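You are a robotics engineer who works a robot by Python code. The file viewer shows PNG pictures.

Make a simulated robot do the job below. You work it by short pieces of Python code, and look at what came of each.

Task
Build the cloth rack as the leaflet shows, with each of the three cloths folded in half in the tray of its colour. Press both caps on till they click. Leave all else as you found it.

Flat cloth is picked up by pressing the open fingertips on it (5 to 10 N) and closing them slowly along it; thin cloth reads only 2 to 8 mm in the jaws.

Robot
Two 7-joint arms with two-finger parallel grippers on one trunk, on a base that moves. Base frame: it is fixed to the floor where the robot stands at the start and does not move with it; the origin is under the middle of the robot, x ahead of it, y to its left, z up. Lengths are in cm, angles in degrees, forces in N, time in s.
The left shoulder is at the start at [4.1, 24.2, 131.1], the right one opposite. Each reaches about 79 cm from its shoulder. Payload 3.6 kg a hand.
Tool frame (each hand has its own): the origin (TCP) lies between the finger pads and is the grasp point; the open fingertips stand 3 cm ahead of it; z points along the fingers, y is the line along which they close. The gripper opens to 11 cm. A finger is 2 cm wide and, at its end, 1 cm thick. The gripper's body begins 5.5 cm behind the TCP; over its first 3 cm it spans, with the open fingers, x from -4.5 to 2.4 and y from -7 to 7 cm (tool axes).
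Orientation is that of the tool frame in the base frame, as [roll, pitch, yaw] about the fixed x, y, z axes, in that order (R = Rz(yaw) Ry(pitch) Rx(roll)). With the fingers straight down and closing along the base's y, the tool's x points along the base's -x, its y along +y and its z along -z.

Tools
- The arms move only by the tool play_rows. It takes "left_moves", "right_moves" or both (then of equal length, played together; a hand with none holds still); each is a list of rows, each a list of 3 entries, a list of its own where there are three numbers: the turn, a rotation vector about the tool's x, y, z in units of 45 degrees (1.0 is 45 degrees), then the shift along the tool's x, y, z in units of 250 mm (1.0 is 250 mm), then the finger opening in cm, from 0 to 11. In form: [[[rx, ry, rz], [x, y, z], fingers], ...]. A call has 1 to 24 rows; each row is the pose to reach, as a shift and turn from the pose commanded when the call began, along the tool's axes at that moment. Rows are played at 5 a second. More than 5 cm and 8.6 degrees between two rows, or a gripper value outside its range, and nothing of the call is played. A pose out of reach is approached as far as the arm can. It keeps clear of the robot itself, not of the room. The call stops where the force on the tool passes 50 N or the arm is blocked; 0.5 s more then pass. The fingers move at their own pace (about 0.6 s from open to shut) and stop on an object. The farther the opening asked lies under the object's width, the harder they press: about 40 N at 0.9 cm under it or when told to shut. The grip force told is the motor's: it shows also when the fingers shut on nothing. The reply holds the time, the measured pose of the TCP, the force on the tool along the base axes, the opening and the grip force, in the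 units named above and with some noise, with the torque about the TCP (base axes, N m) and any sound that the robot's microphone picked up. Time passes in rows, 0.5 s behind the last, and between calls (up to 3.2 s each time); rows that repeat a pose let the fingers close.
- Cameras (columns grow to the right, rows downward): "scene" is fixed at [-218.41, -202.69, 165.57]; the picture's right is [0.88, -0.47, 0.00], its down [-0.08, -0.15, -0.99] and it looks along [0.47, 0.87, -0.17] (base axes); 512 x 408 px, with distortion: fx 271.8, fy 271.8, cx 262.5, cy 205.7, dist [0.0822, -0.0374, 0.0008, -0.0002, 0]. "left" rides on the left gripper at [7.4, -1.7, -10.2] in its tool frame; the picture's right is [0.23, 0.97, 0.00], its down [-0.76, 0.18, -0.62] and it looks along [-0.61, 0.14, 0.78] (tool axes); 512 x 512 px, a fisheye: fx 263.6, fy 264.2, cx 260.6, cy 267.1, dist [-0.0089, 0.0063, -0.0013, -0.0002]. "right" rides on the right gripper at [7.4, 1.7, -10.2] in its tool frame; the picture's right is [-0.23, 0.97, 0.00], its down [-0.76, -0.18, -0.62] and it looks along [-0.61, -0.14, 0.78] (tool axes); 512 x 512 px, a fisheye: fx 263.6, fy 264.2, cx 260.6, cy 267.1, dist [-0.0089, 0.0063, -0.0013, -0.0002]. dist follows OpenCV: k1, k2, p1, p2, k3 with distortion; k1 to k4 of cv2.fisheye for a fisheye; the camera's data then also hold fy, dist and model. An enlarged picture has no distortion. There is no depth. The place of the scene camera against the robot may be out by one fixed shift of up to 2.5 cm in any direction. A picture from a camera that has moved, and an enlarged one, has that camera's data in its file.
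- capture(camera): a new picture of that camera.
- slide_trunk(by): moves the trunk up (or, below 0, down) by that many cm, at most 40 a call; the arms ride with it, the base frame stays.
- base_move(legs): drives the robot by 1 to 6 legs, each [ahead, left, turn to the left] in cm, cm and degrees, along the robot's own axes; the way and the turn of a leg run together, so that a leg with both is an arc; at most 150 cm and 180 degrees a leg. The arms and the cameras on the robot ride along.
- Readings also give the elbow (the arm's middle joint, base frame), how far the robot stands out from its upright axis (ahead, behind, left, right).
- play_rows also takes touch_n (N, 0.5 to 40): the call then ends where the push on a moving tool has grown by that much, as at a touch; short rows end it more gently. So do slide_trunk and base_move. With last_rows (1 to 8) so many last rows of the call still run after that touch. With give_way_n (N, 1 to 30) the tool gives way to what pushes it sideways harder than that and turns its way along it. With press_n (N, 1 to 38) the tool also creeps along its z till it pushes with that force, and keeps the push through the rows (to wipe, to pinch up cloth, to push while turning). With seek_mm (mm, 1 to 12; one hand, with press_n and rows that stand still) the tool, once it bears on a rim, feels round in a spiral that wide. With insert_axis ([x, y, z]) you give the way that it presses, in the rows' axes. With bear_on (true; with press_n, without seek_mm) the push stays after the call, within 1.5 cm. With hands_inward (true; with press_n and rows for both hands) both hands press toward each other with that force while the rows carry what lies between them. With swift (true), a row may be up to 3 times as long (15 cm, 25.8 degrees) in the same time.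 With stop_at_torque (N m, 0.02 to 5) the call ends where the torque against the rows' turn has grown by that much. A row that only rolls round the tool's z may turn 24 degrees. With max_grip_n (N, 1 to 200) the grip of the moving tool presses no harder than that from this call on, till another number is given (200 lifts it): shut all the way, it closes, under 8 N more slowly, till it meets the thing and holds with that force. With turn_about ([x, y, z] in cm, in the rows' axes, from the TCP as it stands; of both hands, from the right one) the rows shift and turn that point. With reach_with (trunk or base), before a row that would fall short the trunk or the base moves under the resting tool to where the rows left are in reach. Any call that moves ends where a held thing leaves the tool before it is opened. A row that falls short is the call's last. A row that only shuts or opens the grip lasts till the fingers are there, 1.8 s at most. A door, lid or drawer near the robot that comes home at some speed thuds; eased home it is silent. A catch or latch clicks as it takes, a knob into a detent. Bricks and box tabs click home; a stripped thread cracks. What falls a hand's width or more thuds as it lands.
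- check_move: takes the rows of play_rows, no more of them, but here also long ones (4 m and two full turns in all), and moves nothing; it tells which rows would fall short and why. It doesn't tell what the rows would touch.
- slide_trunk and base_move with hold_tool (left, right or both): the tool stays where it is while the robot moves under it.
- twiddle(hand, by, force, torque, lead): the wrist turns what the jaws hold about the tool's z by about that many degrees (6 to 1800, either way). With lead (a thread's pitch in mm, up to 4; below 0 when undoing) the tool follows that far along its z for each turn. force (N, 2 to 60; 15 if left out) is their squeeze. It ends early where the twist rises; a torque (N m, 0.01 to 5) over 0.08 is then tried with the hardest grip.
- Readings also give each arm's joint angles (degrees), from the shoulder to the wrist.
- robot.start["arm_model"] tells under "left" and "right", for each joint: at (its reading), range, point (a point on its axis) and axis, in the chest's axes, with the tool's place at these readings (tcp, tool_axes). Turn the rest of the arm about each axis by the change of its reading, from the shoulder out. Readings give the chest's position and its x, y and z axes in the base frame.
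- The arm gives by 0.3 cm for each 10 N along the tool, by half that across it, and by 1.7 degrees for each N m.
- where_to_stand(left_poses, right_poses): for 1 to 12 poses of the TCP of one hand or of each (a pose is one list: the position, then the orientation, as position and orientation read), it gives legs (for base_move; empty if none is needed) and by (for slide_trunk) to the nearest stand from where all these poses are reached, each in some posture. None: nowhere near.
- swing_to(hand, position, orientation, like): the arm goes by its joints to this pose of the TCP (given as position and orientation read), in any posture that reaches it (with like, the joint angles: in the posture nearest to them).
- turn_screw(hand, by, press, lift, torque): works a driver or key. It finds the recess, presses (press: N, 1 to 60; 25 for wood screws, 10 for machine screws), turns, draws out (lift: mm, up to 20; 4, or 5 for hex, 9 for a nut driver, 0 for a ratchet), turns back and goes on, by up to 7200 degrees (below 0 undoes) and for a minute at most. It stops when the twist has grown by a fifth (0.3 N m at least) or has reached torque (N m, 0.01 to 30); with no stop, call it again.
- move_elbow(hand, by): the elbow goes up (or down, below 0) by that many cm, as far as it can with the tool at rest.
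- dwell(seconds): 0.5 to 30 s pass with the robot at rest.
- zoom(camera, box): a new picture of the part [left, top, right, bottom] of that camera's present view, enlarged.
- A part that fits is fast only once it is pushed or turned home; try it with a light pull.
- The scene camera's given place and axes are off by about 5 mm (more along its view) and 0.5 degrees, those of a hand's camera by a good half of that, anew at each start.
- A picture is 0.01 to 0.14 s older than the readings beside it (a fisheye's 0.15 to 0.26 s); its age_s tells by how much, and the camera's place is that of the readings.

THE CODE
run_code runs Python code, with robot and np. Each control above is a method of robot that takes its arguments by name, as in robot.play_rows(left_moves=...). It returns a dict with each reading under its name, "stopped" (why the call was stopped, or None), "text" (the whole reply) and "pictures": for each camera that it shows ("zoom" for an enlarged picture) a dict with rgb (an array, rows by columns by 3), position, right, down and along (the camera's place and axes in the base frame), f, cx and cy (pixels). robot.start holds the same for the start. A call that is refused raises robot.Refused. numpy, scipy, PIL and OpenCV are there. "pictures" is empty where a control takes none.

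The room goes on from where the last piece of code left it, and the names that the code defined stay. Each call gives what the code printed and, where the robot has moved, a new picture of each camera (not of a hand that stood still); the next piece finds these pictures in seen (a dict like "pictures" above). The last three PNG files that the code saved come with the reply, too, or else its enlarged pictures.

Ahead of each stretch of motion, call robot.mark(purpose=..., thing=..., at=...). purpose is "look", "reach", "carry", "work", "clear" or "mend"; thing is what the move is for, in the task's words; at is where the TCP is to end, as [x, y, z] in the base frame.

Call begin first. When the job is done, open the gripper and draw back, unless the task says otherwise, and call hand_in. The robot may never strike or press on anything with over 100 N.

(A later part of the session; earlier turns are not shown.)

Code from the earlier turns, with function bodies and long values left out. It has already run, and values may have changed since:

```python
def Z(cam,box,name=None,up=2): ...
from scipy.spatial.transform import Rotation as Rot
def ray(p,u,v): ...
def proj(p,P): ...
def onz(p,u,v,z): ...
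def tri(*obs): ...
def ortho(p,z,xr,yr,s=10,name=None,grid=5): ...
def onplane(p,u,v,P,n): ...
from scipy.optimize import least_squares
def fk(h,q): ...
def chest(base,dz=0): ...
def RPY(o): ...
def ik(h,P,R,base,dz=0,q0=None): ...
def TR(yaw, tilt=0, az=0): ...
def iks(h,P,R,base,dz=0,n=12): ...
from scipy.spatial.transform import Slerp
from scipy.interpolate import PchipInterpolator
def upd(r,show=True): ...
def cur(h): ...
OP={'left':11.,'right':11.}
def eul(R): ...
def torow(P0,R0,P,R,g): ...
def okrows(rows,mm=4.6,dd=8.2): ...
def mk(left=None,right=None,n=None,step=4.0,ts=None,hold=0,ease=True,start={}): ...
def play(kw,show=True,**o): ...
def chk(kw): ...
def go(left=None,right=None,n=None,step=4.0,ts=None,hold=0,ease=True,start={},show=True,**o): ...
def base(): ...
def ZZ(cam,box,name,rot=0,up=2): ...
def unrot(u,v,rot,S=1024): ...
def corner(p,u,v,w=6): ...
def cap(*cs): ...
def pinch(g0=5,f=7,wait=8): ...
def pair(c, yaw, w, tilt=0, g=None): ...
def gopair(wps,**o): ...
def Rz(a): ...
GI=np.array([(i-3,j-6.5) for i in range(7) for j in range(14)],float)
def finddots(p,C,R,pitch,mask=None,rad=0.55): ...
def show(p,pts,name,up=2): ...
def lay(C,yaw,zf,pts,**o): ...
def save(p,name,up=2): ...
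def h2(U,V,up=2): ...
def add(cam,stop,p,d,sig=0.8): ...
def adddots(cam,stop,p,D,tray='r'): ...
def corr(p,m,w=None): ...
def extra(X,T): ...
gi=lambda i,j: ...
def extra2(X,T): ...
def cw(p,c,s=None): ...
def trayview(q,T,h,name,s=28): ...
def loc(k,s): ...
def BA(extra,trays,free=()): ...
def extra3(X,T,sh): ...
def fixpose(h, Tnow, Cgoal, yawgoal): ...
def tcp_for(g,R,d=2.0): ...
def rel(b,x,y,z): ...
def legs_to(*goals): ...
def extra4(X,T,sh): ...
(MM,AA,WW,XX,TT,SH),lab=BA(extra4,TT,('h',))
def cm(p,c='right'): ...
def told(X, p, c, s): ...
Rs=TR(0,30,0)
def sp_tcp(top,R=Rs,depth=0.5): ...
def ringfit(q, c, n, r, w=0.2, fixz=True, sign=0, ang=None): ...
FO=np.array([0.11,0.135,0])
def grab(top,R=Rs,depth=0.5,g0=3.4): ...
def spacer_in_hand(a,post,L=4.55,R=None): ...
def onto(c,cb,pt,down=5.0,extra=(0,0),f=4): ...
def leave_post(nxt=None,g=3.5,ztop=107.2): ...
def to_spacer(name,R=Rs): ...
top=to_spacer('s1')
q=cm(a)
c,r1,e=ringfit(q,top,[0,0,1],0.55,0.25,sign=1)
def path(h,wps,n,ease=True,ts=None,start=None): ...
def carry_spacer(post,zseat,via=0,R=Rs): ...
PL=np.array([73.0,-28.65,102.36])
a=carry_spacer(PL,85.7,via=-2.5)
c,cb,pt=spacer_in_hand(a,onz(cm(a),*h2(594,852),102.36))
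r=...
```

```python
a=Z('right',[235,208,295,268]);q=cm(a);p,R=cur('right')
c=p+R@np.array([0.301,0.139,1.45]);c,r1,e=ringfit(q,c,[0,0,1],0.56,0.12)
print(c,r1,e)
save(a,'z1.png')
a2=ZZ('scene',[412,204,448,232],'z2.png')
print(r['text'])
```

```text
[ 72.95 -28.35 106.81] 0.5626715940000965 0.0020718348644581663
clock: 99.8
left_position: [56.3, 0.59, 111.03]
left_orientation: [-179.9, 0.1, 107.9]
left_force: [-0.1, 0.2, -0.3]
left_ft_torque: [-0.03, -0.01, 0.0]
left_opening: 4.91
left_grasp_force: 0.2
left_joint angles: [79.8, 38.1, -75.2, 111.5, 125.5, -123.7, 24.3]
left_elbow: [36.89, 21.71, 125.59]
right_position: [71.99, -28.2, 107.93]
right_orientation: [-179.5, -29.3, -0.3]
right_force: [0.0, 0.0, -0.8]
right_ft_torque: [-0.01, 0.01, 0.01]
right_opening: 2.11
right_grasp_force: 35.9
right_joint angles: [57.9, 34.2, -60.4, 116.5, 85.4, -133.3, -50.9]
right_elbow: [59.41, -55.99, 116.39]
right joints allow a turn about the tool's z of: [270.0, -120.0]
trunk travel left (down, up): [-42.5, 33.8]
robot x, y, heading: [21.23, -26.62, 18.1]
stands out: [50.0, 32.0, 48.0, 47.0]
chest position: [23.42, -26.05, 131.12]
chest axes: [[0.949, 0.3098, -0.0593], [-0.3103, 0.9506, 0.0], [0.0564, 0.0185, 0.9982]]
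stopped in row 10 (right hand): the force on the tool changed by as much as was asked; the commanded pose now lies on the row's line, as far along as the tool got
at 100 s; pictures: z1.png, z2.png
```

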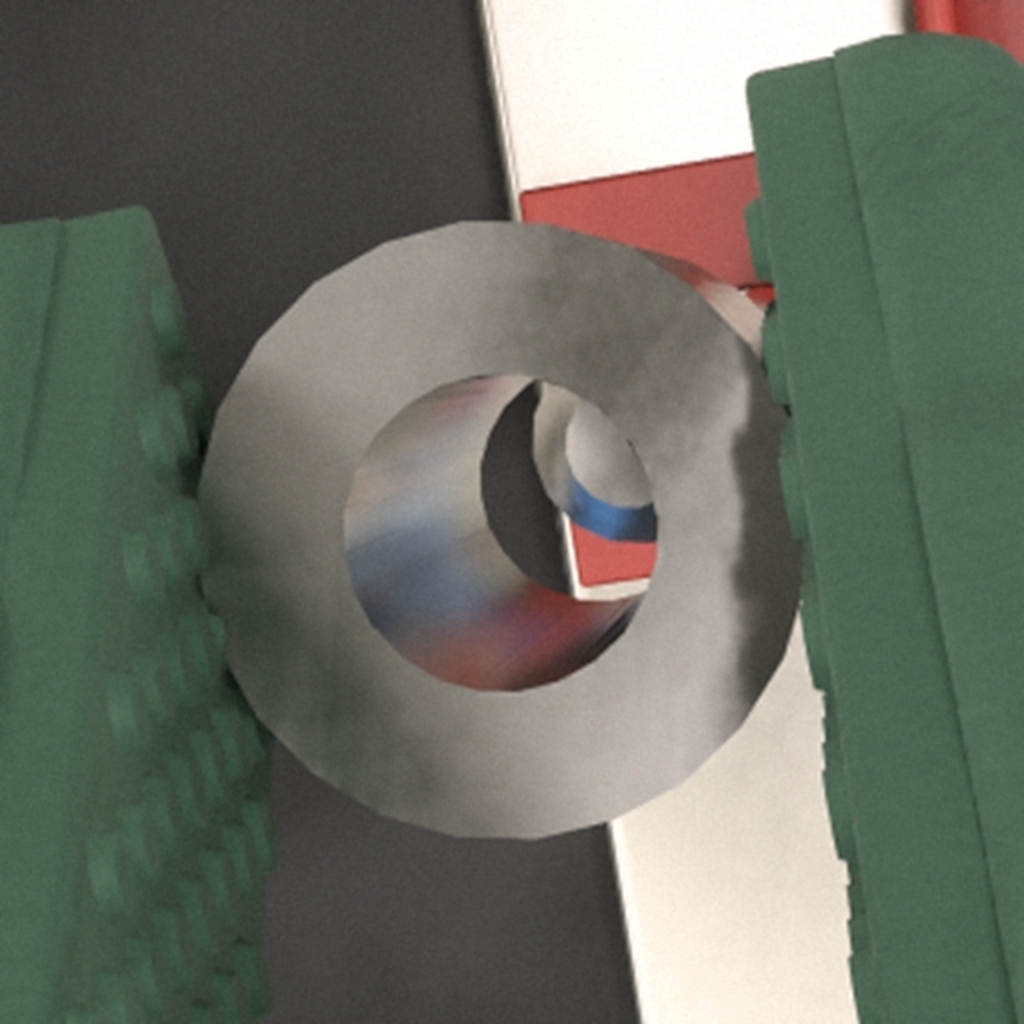

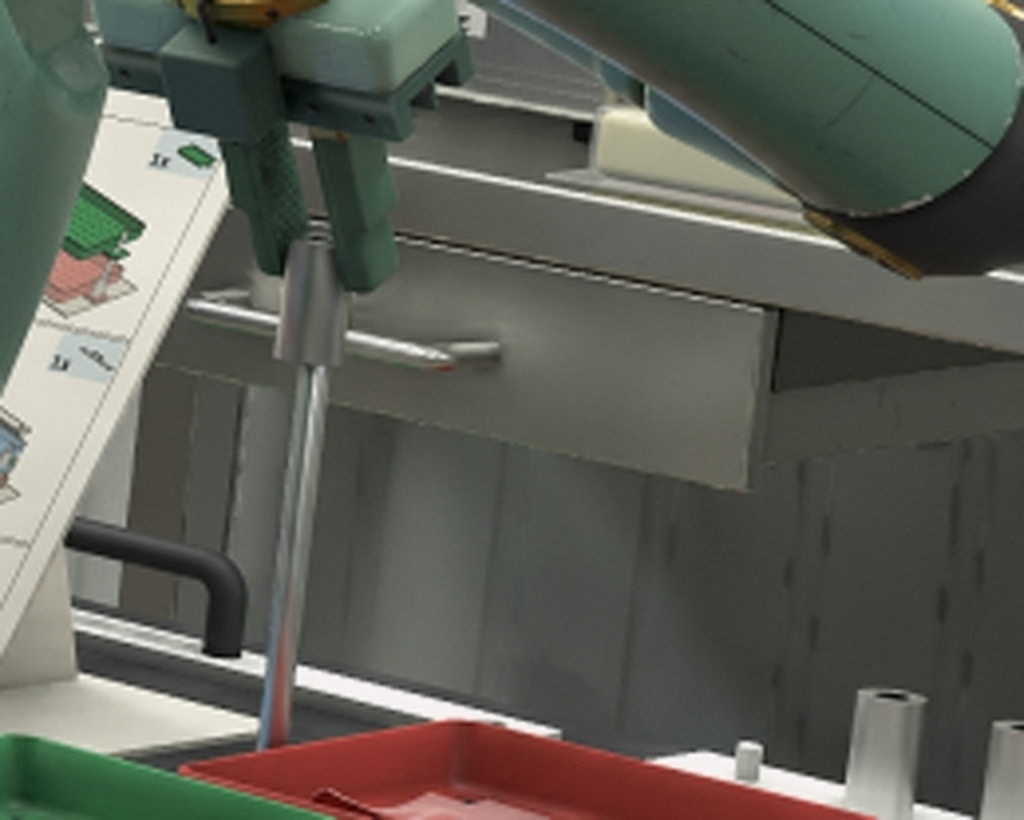

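```python
zb_=c[2]-4.55
th=np.arange(0,360,3.);e1=np.cross([0,0,1.],[0,1,0]);e2=np.cross([0,0,1.],e1);o=q['position']
def visarc(cc,r,c,lim=0.5):
    P=cc+r*(np.cos(np.radians(th))[:,None]*e1+np.sin(np.radians(th))[:,None]*e2)
    Pt=o+(P-o)*((c[2]-o[2])/(P[:,2]-o[2]))[:,None];return th[np.linalg.norm((Pt-c)[:,:2],axis=1)<lim]
cb=onz(q,*h2(598,483),zb_);cb,rb,eb=ringfit(q,cb,[0,0,1],0.56,0.07,ang=visarc(cb,.56,c))
pt=onz(q,*h2(628,448),zb_);pt,rp,ep=ringfit(q,pt,[0,0,1],0.3,0.06,ang=visarc(pt,.3,c))
with np.printoptions(precision=3): print(cb,rb,pt,rp,pt-cb)
d=pt-cb;d[2]=0
if np.linalg.norm(d)<0.35:
    r=go(right=[(p+d+[0,0,0.05],R),(p+d-[0,0,5],R)],n=12,ts=[0,.25,1],ease=False,touch_n=4)
    a=ZZ('right',[205,170,325,290],'z1.png')
```

```text
[ 72.913 -28.347 102.262] 0.5654540151332902 [ 73.056 -28.523 102.262] 0.3016568229849241 [ 0.142 -0.176  0.   ]
t=103.2 stop=None
 l p=[56.32, 0.59, 111.02] o=[-179.9, 0.1, 107.9] F=[0.0, 0.0, -0.5] T=[0.0, 0.0, 0.0] open=4.91 grip=0.1 q=[80, 38, -75, 112, 126, -124, 24]
 r p=[72.16, -28.44, 102.89] o=[-179.6, -29.2, -0.2] F=[0.3, 0.4, -1.1] T=[-0.03, 0.06, 0.01] open=2.11 grip=35.6 q=[52, 34, -62, 114, 73, -123, -58]
  | right joints allow a turn about the tool's z of: [240.0, -120.0]
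at 103 s; pictures: scene, right, z1.png
```

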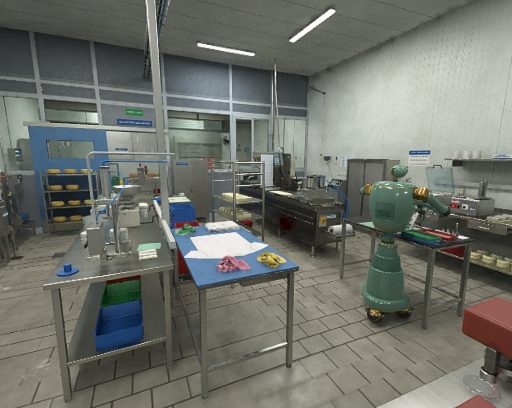

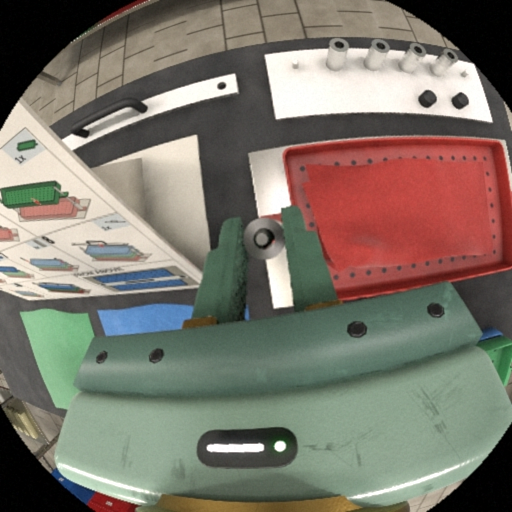

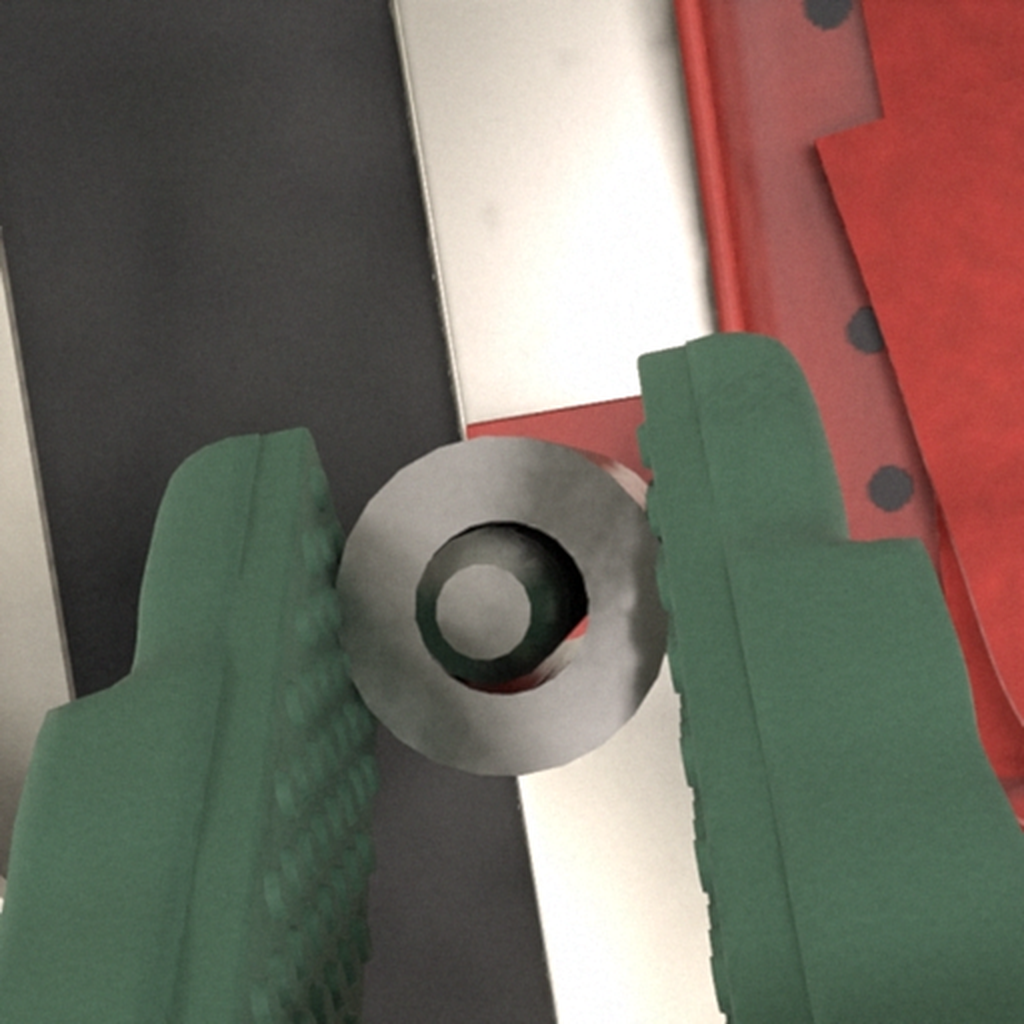

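```python
p,R=cur('right');r=go(right=[([p[0]-0.03,p[1]+0.04,90.7],R)],n=22,ease=False,touch_n=5)
```

```text
t=108.8 stop=stopped in row 22 (right hand): the force on the tool changed by as much as was asked; the commanded pose now lies on the row's line, as far along as the tool got
 l p=[56.31, 0.56, 111.03] o=[-179.9, 0.1, 107.9] F=[0.1, 0.0, -0.4] T=[0.0, 0.03, 0.0] open=4.91 grip=0.0 q=[80, 38, -75, 112, 126, -124, 24]
 r p=[72.23, -28.45, 91.28] o=[-179.9, -29.5, -0.1] F=[1.7, -2.2, -1.2] T=[-0.15, -0.07, -0.02] open=2.11 grip=36.1 q=[44, 32, -69, 100, 50, -100, -68]
  | right joints allow a turn about the tool's z of: [200.0, -140.0]
  | stopped in row 22 (right hand): the force on the tool changed by as much as was asked; the commanded pose now lies on the row's line, as far along as the tool got
at 109 s; pictures: scene, right
```

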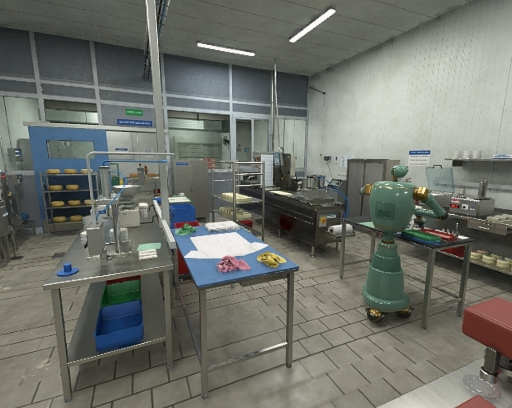

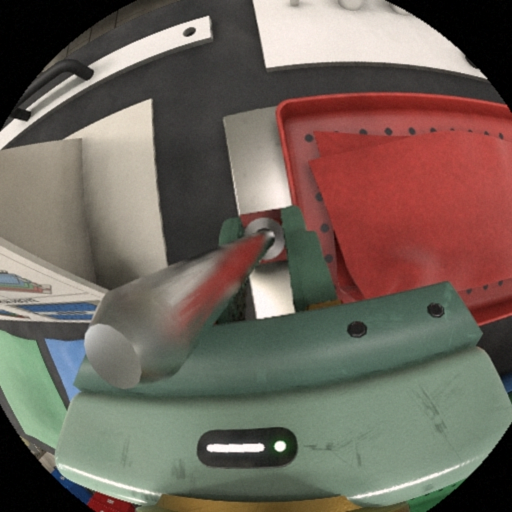

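```python
leave_post()
b=base();p,R=cur('right')
robot.mark(purpose='reach',thing='green cloth',at=[54.1,8.2,87.3])
kw=mk(right=[(rel(b,42,-11,111),TR(-90+b[2]),5)],step=3.5);print(len(kw['right_moves']));chk(kw)
r=play(kw)
r=upd(robot.base_move(legs=legs_to([10,16.5,-4])));print(base())
```

```text
12
check: every row is in reach
t=113.8 stop=None
 l p=[56.32, 0.6, 111.01] o=[-179.9, 0.1, 107.9] F=[0.3, 0.2, -0.2] T=[-0.03, 0.04, 0.0] open=4.91 grip=0.0 q=[80, 38, -75, 112, 126, -124, 24]
 r p=[64.64, -24.03, 110.98] o=[180.0, 0.1, -72.0] F=[0.4, 0.2, -0.1] T=[-0.02, 0.05, 0.01] open=4.82 grip=0.0 q=[78, 30, -74, 108, 126, -128, 30]
  | right joints allow a turn about the tool's z of: [190.0, -220.0]
t=117.1 stop=None
 l p=[53.19, 26.57, 111.03] o=[-179.9, 0.1, 85.6] F=[0.0, -0.2, -0.5] T=[0.01, 0.0, 0.0] open=4.91 grip=0.0 q=[80, 38, -75, 112, 126, -124, 24]
 r p=[51.49, 0.59, 111.0] o=[180.0, 0.2, -94.2] F=[0.3, -0.2, -0.4] T=[0.01, 0.05, 0.01] open=4.82 grip=0.2 q=[78, 30, -74, 108, 126, -128, 30]
[10.4  14.53 -4.1 ]
at 117 s; pictures: scene, right, left
```

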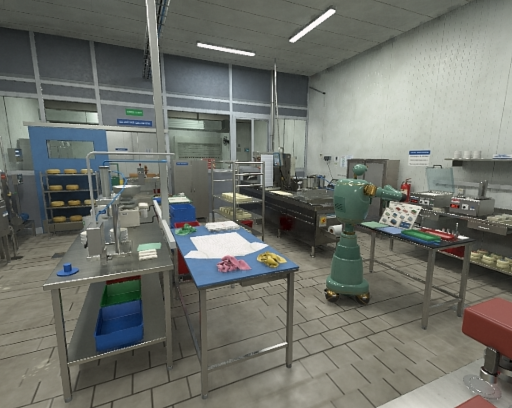

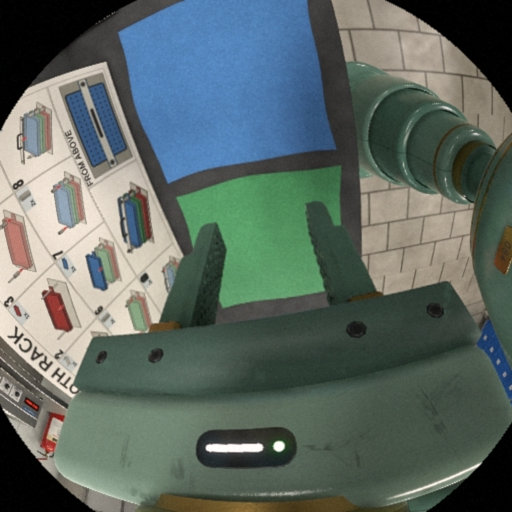

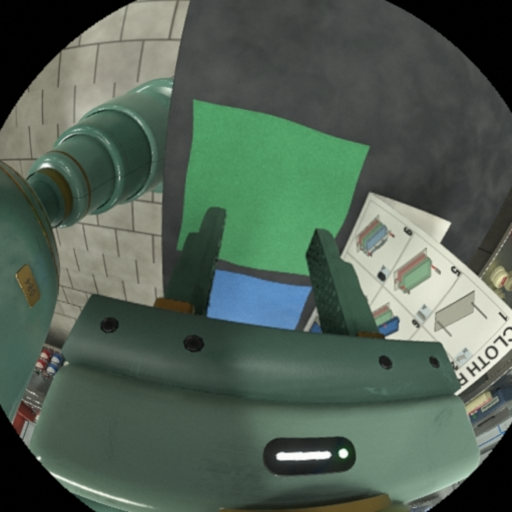

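```python
P14=cap();ZT=84.3
ortho(cw(P14['left'],'left'),ZT,(36,74),(-4,40),22,'o1.png',grid=2);
ortho(cw(P14['right'],'right'),ZT,(36,74),(-26,22),21,'o2.png',grid=2);
for h,pts in(('left',((194,99),(369,146),(176,249))),('right',((342,166),(176,197)))):
    for uv in pts: print(h,onz(cm(P14[h],h),*uv,ZT),onz(cw(P14[h],h),*uv,ZT),onz(P14[h],*uv,ZT))
```

```text
left [43.15 31.94 84.3 ] [43.18 32.03 84.3 ] [43.37 31.86 84.3 ]
left [68.32 29.43 84.3 ] [68.25 29.41 84.3 ] [68.66 29.5  84.3 ]
left [40.8   6.88 84.3 ] [40.74  7.12 84.3 ] [41.15  6.66 84.3 ]
right [41.13  6.91 84.3 ] [40.77  7.32 84.3 ] [41.11  7.02 84.3 ]
right [66.53  4.15 84.3 ] [66.16  4.56 84.3 ] [66.64  4.34 84.3 ]
at 117 s; pictures: o1.png, o2.png
```

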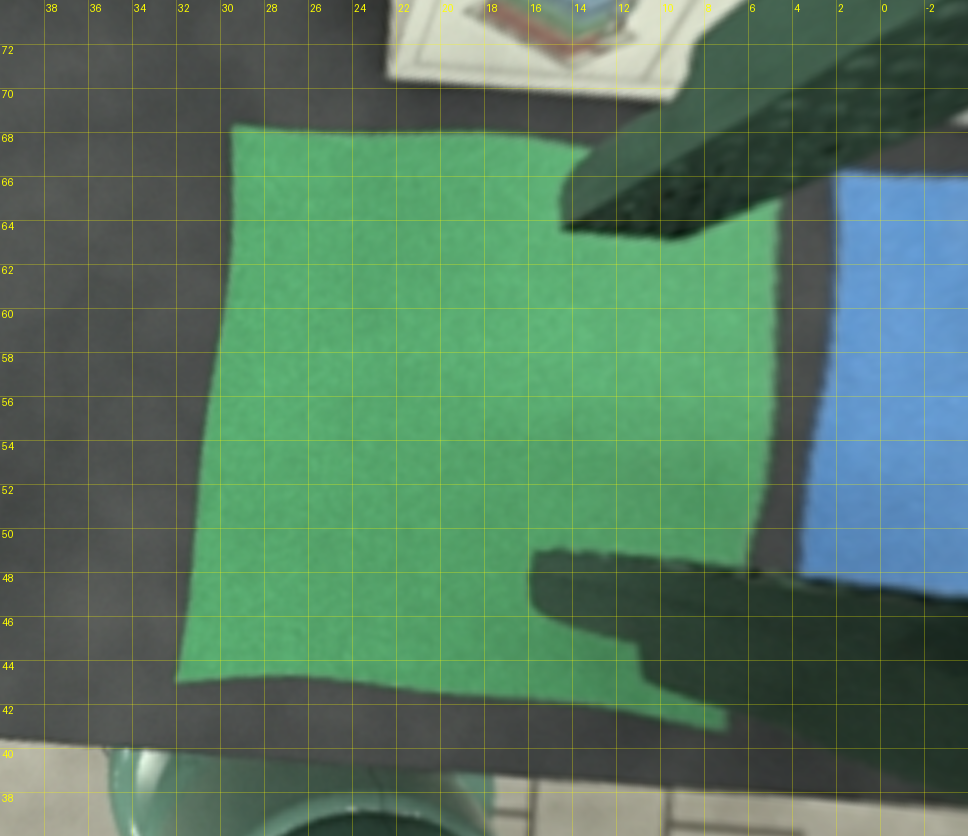

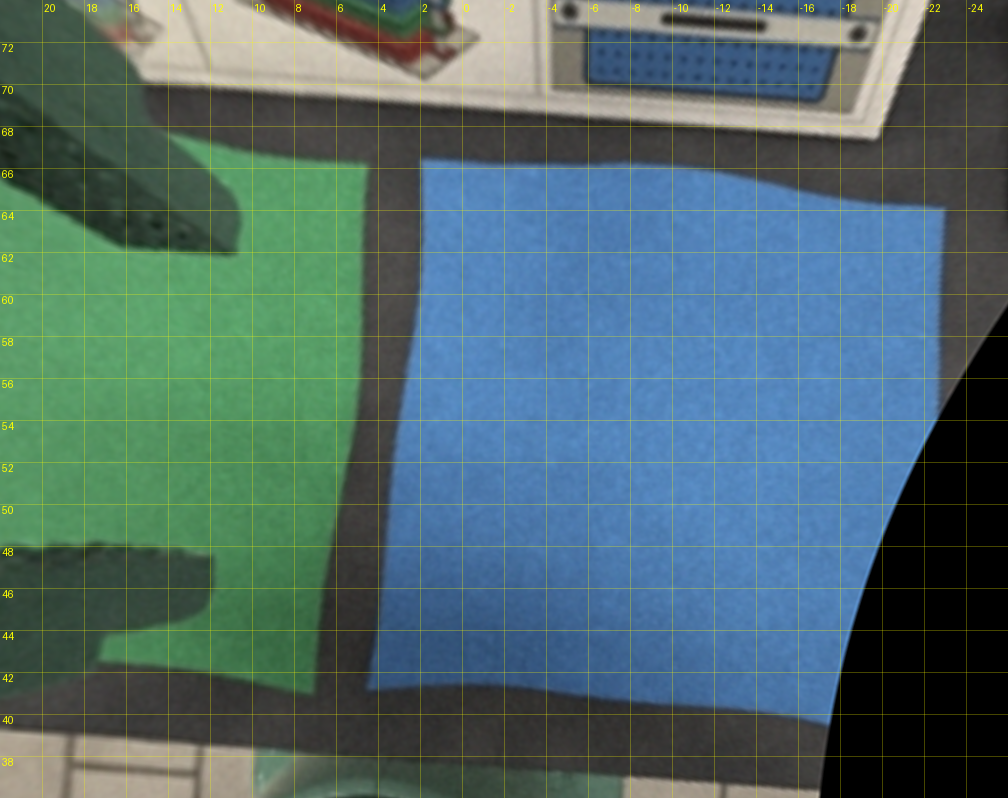

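```python
def cloth_pick(name,pl,pr):
    pl=np.array(pl,float);pr=np.array(pr,float);d=pl-pr;yc=np.degrees(np.arctan2(-d[0],d[1]));w=np.linalg.norm(d);c=(pl+pr)/2
    robot.mark(purpose='reach',thing=name,at=[*pl,87.3])
    gopair([([*c,93],yc,w,0,5),([*c,88.1],yc,w,0,5)],step=3.4,show=False)
    robot.mark(purpose='work',thing=name,at=[*pl,87.3])
    r=pinch(wait=6);return c,yc,w
cg,yc,WID=cloth_pick('green cloth',[55.5,28.0],[53.75,7.6]);print(cg,yc,WID)
```

```text
t=125.6 stop=None
 l p=[55.55, 28.04, 87.3] o=[179.9, 0.2, 84.9] F=[-0.2, -0.4, 7.4] T=[0.04, -0.09, 0.0] open=0.22 grip=39.6 q=[49, 31, -71, 88, 83, -98, -8]
 r p=[53.71, 7.71, 87.19] o=[-179.7, 0.2, -95.1] F=[0.5, 0.5, 7.0] T=[0.0, 0.08, 0.01] open=0.24 grip=40.1 q=[51, 11, -74, 76, 80, -102, 4]
  | left joints allow a turn about the tool's z of: [160.0, -180.0]
  | right joints allow a turn about the tool's z of: [170.0, -170.0]
[54.62 17.8 ] -4.903075476340479 20.474923687281475
at 126 s; pictures: scene, right, left
```

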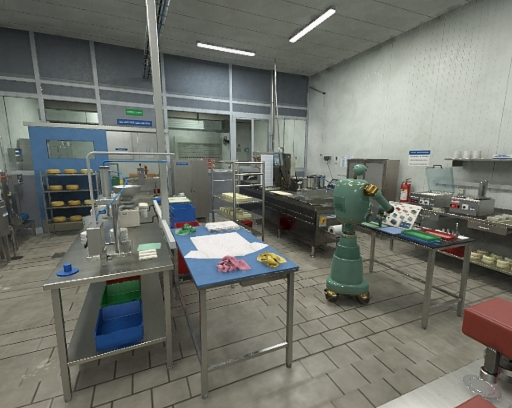

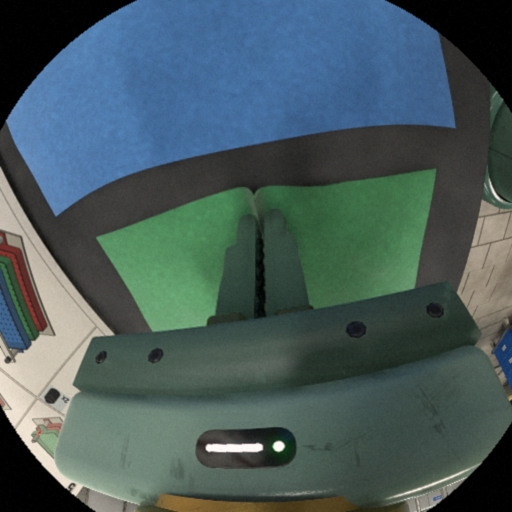

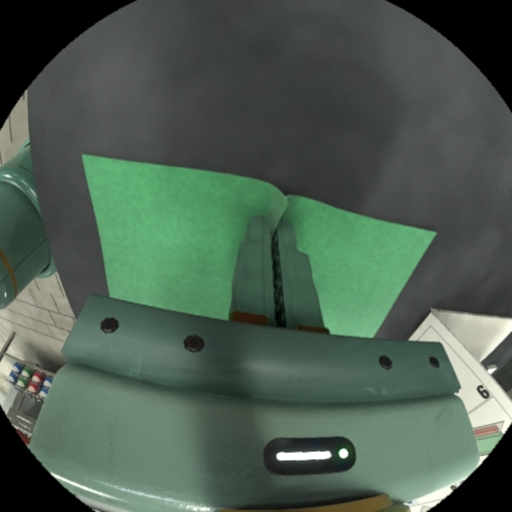

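```python
robot.mark(purpose='carry',thing='green cloth',at=[41.2,-33.2,92.0])
r=gopair([([*cg,92],yc,WID),([cg[0]+0.3,cg[1]-0.8,101],yc-1,WID),([56.6,8,108],-11,WID)],n=17)
r=upd(robot.base_move(legs=legs_to([8.2,-37,3])));print(base())
```

```text
t=129.4 stop=None
 l p=[58.59, 17.96, 107.68] o=[180.0, 0.1, 79.5] F=[-0.3, -2.0, -0.1] T=[-0.06, 0.01, 0.02] open=0.22 grip=39.9 q=[76, 19, -74, 89, 116, -123, 12]
 r p=[54.84, -2.03, 107.74] o=[179.8, -0.2, -100.8] F=[0.6, 2.0, -0.3] T=[0.06, 0.04, 0.03] open=0.24 grip=39.9 q=[73, 31, -71, 100, 119, -126, 26]
  | left joints allow a turn about the tool's z of: [200.0, -200.0]
  | right joints allow a turn about the tool's z of: [180.0, -220.0]
t=133.0 stop=None
 l p=[55.08, -28.15, 107.67] o=[-180.0, 0.2, 85.3] F=[-0.2, -2.0, -0.5] T=[-0.03, -0.01, -0.01] open=0.22 grip=40.2 q=[76, 19, -74, 89, 116, -123, 12]
 r p=[53.43, -48.46, 107.75] o=[179.8, -0.3, -94.9] F=[0.5, 2.0, -0.3] T=[0.05, 0.06, 0.01] open=0.24 grip=40.0 q=[73, 31, -71, 100, 119, -126, 26]
[  7.39 -36.77   1.4 ]
at 133 s; pictures: scene, right, left
```

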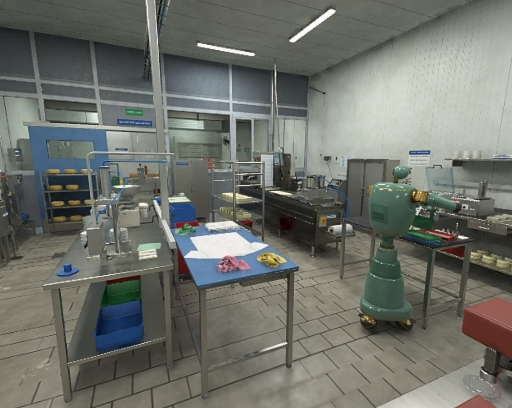

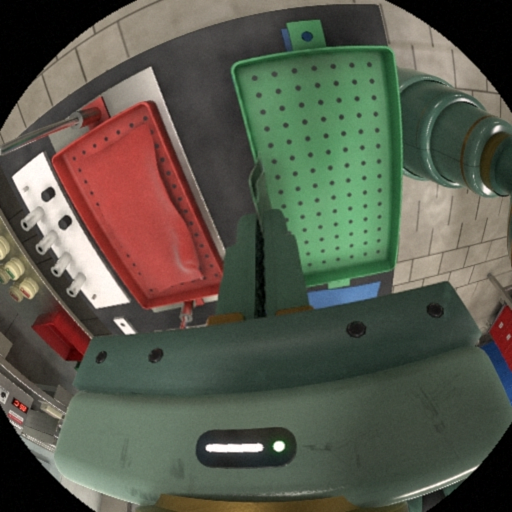

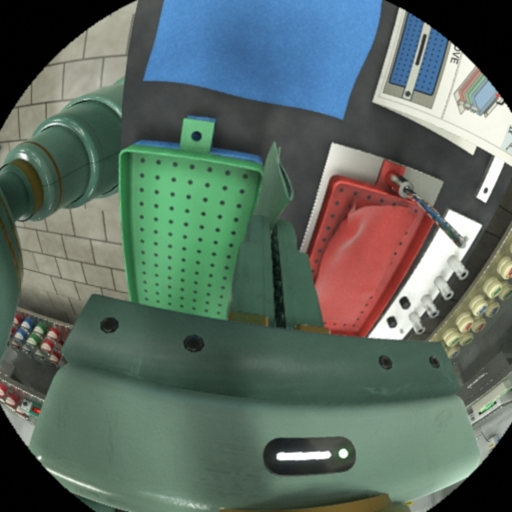

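```python
V15={'Zl':Z('left',[110,105,280,330]),'Zr':Z('right',[225,10,415,295])}
V15['l_rack']=ZZ('left',[290,135,490,335],'z1.png')
V15['r_rack']=ZZ('right',[0,60,250,320],'z2.png')
def trayfit(p,c,T,dots=None):
    q=cw(p,c);D=finddots(q,T[:3],RPY(T[3:]),SH[:2]) if dots is None else dots
    def f(x): return (proj(q,x[:3]+np.c_[GI[D[:,0].astype(int)]*SH[:2],np.zeros(len(D))]@Rz(x[3]).T)-D[:,1:]).ravel()
    s=least_squares(f,np.r_[T[:3],T[5]],loss='soft_l1');return s.x,len(D),np.abs(s.fun).mean().round(2),D
for k,c in(('Zl','left'),('Zr','right')):
    x,n,e,D=trayfit(V15[k],c,TT['g']);print(c,x,n,e)
a3=ZZ('scene',[410,218,470,250],'z3.png')
```

```text
left [ 45.86 -43.61  87.69  -5.16] 81 0.09
right [ 45.88 -43.6   87.68  -5.23] 91 0.06
at 134 s; pictures: z1.png, z2.png, z3.png
```

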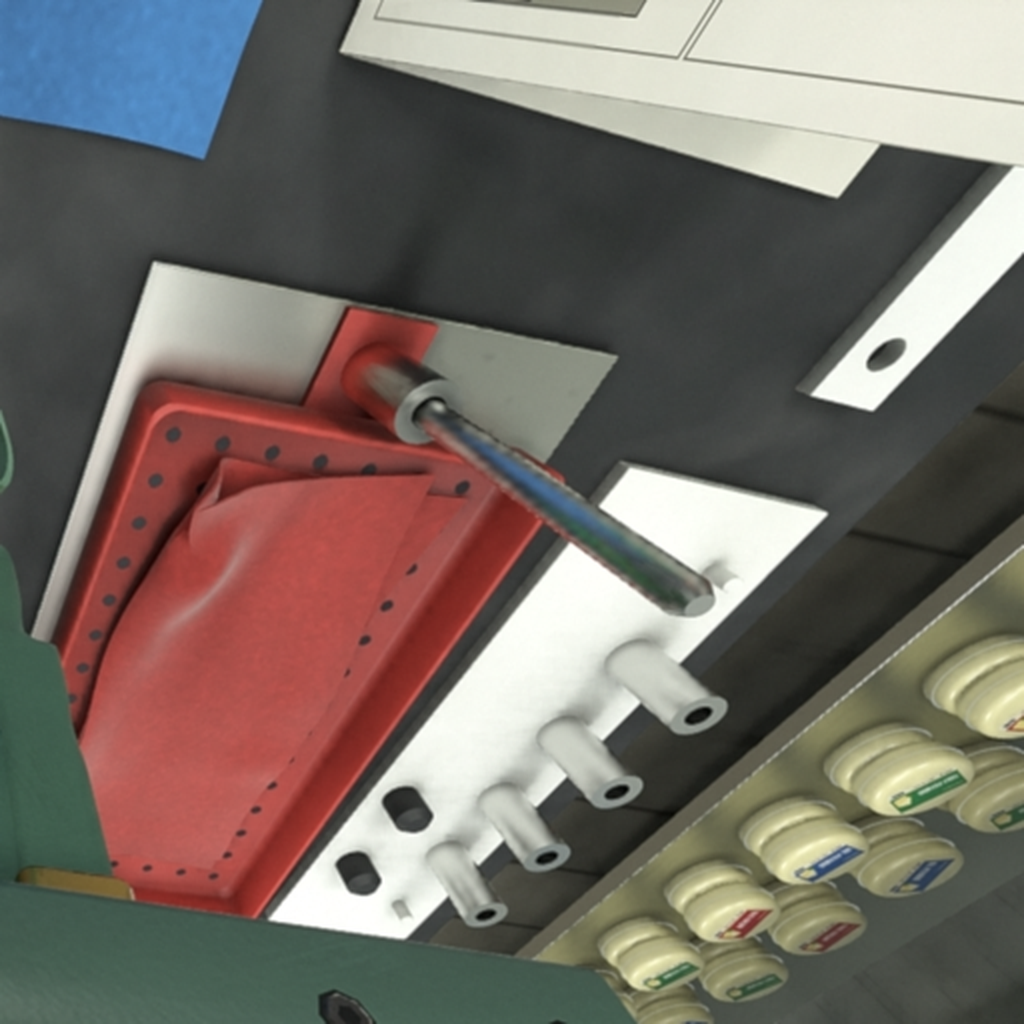

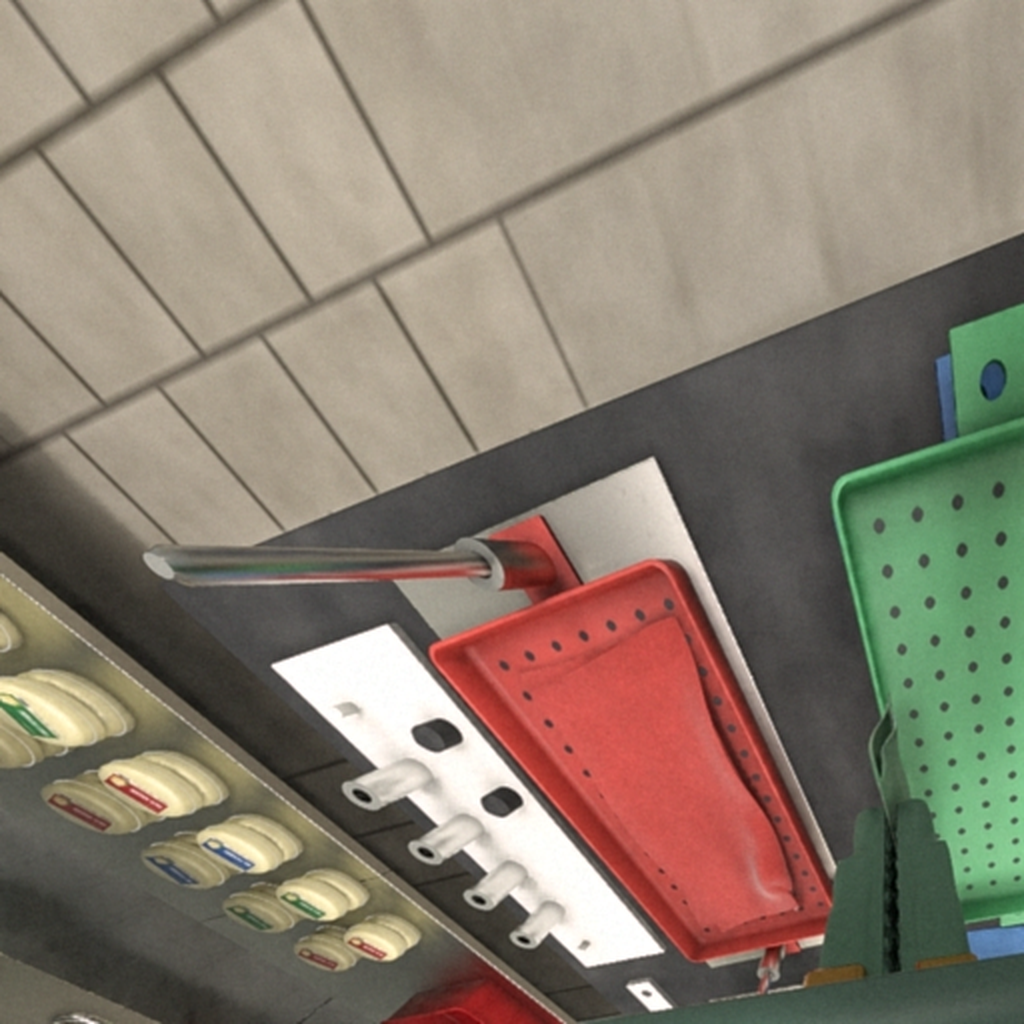

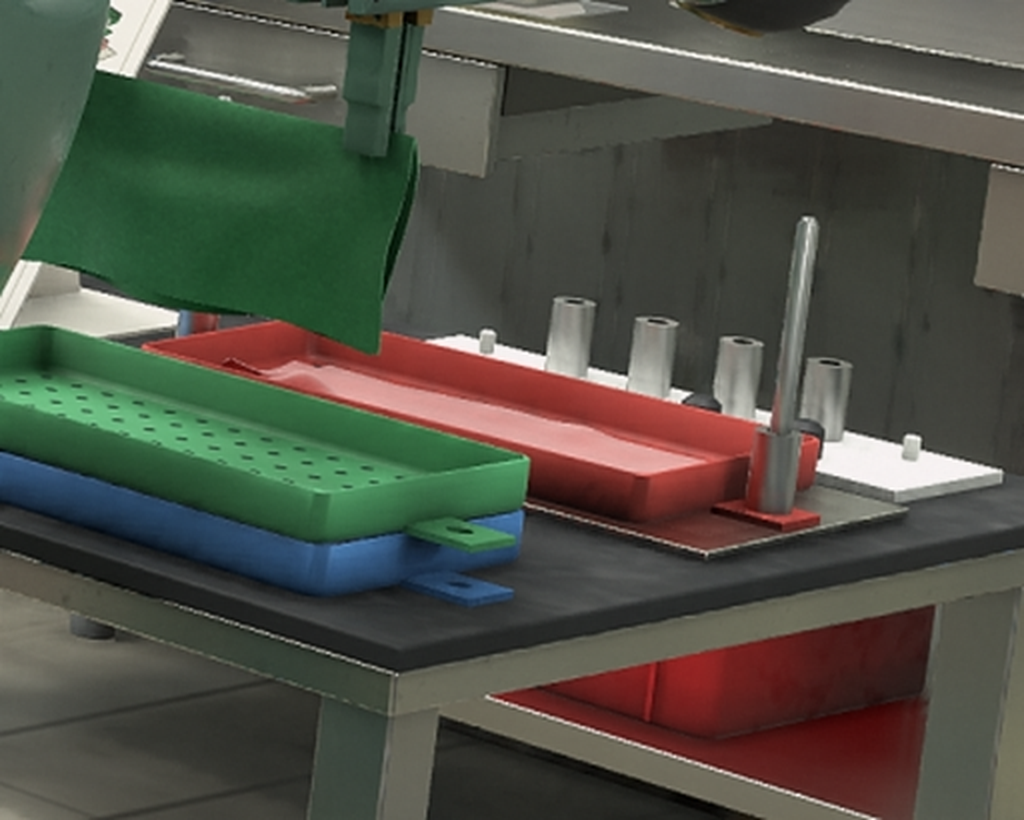

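```python
print('posts',onz(cw(V15['l_rack'],'left'),*h2(698,605),102.17),onz(cw(V15['r_rack'],'right'),*h2(158,565),102.17),XX['pL'],XX['pR'])
CT=[46.15,-43.75];YT=-5.15
robot.mark(purpose='carry',thing='green cloth',at=[41.2,-33.2,92.0])
r=lay(CT,YT,87.85,[(11.0,15.2,0),(10.4,13.0,0),(7.0,11.5,3),(3.4,9.1,8),(-0.5,5.6,15),(-3.0,3.0,21),(-4.6,1.2,25)],n=24)
a1=ZZ('left',[180,80,440,340],'z1.png')
a2=ZZ('right',[95,80,355,340],'z2.png')
```

```text
posts [ 72.74 -28.31 102.17] [ 71.47 -62.09 102.17] [ 72.81 -28.4  102.17] [ 71.43 -62.1  102.16]
t=138.9 stop=None
 l p=[41.26, -33.16, 91.74] o=[155.0, 0.1, 84.9] F=[0.0, -1.2, 0.1] T=[-0.01, 0.04, 0.0] open=0.22 grip=40.0 q=[51, 20, -93, 115, 57, -110, 34]
 r p=[39.34, -53.41, 91.72] o=[-155.1, -0.2, -95.1] F=[0.4, 1.1, -0.1] T=[0.02, 0.09, 0.01] open=0.24 grip=39.7 q=[34, 47, -79, 132, 49, -109, 32]
  | left joints allow a turn about the tool's z of: [240.0, -190.0]
  | right joints allow a turn about the tool's z of: [210.0, -240.0]
at 139 s; pictures: scene, right, left, z1.png, z2.png
```

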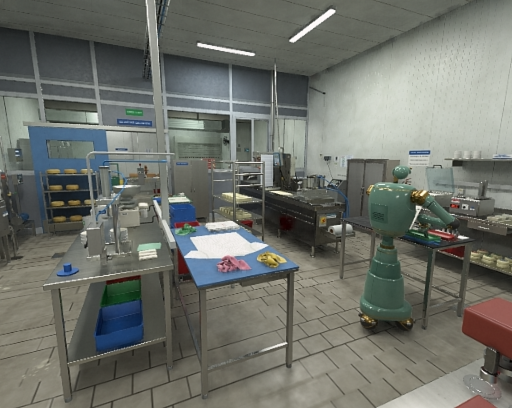

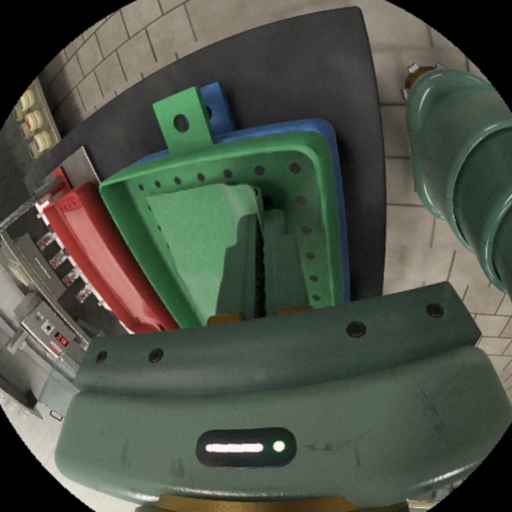

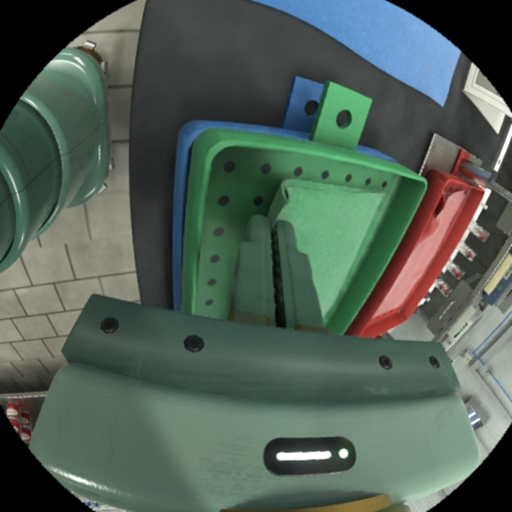

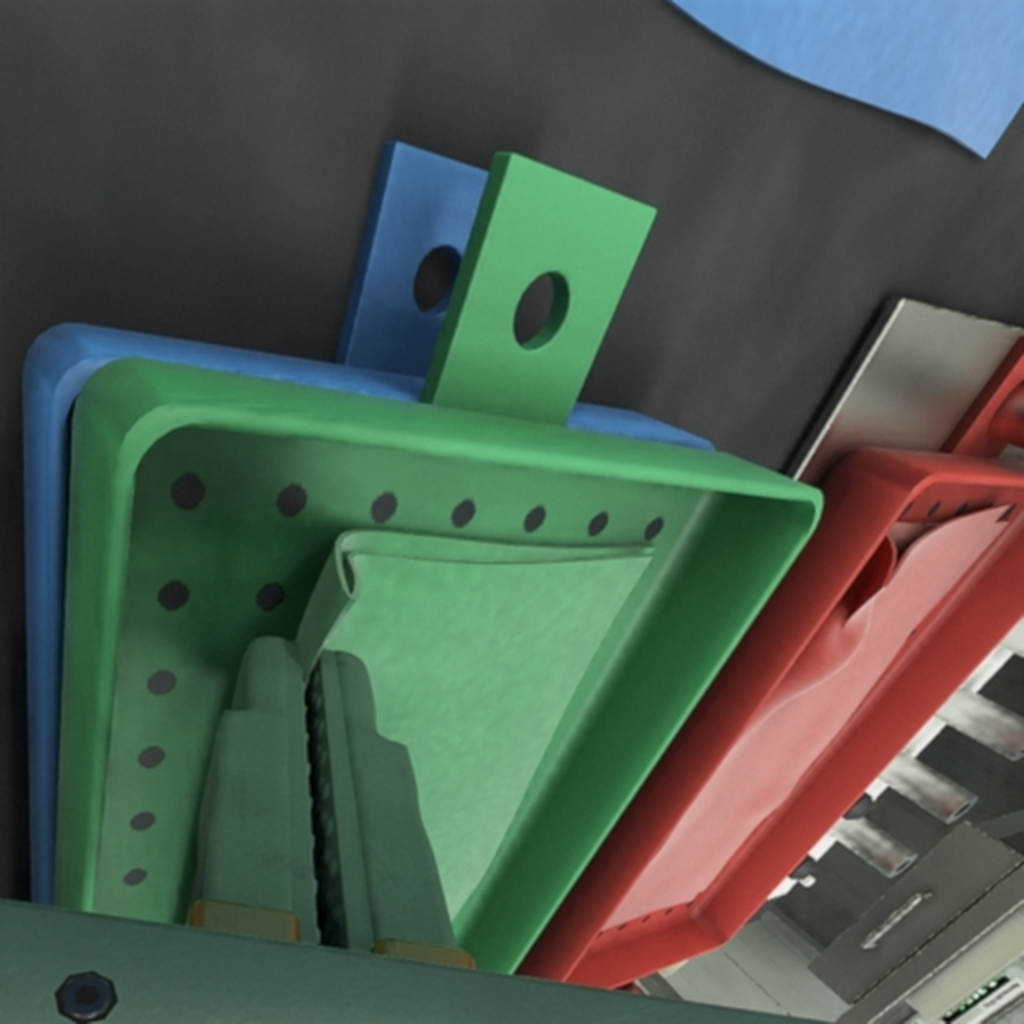

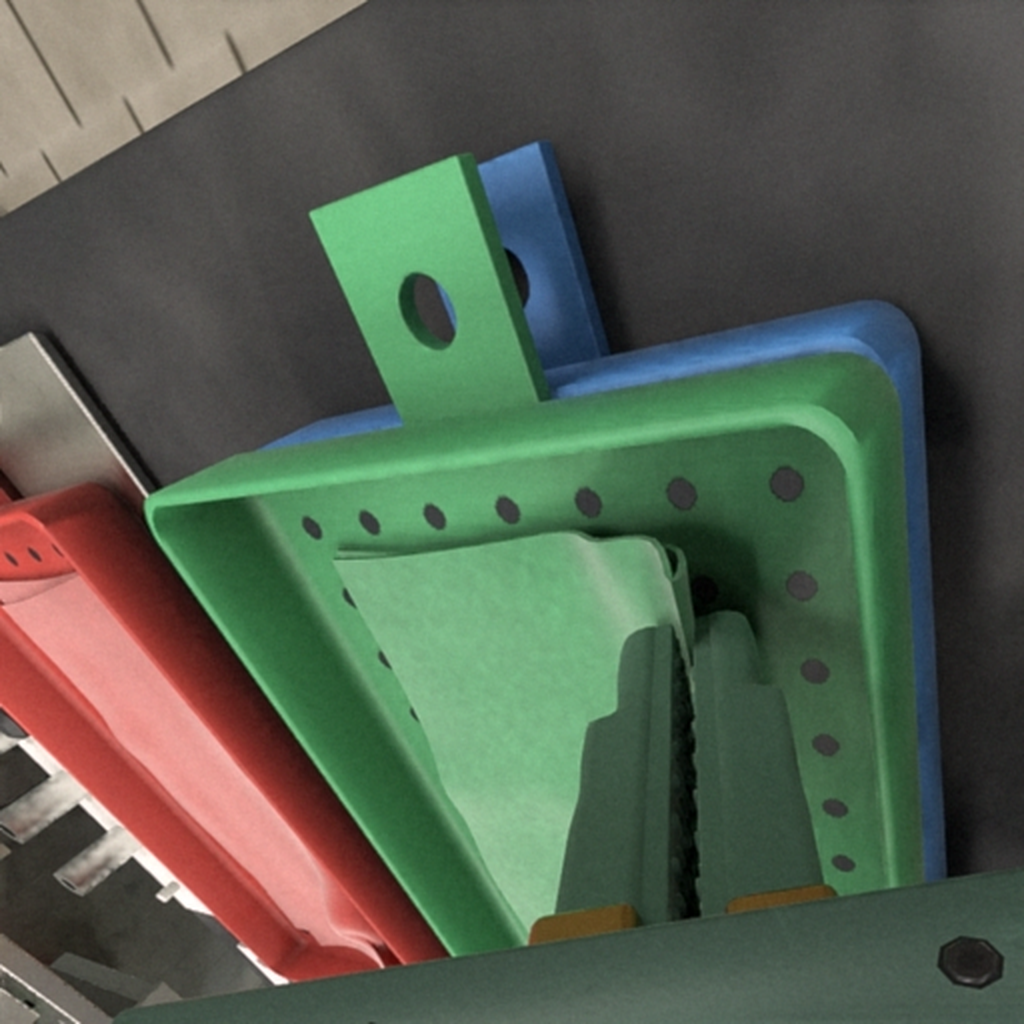

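```python
def release_cloth(name,tray,G,yaw,zg,pull=0.5):
    pl,Rl=cur('left');pr,Rr=cur('right');d=Rz(yaw)@np.array([-pull,0,0.1])
    robot.mark(purpose='clear',thing=name,at=(pr-4*Rr[:,2]).tolist())
    kw={}
    for h,p,R in(('left',pl,Rl),('right',pr,Rr)):
        kw[h+'_moves']=[torow(p,R,p+d*0.6,R,0),torow(p,R,p+d,R,0),torow(p,R,p+d,R,1.4),torow(p,R,p+d,R,1.4)]
    play(kw,show=False)
    pl,Rl=cur('left');pr,Rr=cur('right')
    robot.mark(purpose='reach',thing=tray,at=[G[0],G[1],zg])
    kw=mk(left=[(pl-2*Rl[:,2],Rl,1.4),(pl-5*Rl[:,2]+[0,0,1],Rl,2.5),([56,-19.5,110],TR(88),2.5)],
      right=[(pr-2*Rr[:,2],Rr,1.4),(pr-4.5*Rr[:,2]+[0,0,0.5],Rr,2.5),([G[0],G[1],zg+4.6],TR(-89.85+yaw),2.5)],n=15,ts=[0,.15,.33,1],hold=1)
    return play(kw)
Tg=np.array([45.87,-43.6,87.69,0,0,-5.17])
G=Tg[:3]+Rz(Tg[5])@np.array([-8.18,-4.8,3.59]);print(G)
r=release_cloth('green cloth','green tray',G,Tg[5],G[2])
V16={'Zl':ZZ('left',[105,160,255,310],'z1.png'),'Zr':ZZ('right',[40,30,320,330],'z2.png'),'l_post':ZZ('left',[290,190,450,350],'z3.png')}
```

```text
[ 37.29 -47.64  91.28]
t=143.7 stop=None
 l p=[56.04, -19.54, 110.06] o=[179.7, 0.0, 87.9] F=[-0.2, 0.2, -0.1] T=[-0.02, -0.04, 0.0] open=2.51 grip=0.1 q=[73, 30, -65, 93, 121, -132, 12]
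 r p=[37.37, -47.62, 95.85] o=[-179.6, 0.0, -95.1] F=[0.3, 0.0, -0.1] T=[0.0, 0.06, 0.01] open=2.53 grip=0.0 q=[45, 35, -73, 126, 95, -126, 42]
  | left joints allow a turn about the tool's z of: [200.0, -200.0]
  | right joints allow a turn about the tool's z of: [130.0, -220.0]
at 144 s; pictures: scene, right, left, z1.png, z2.png, z3.png
```

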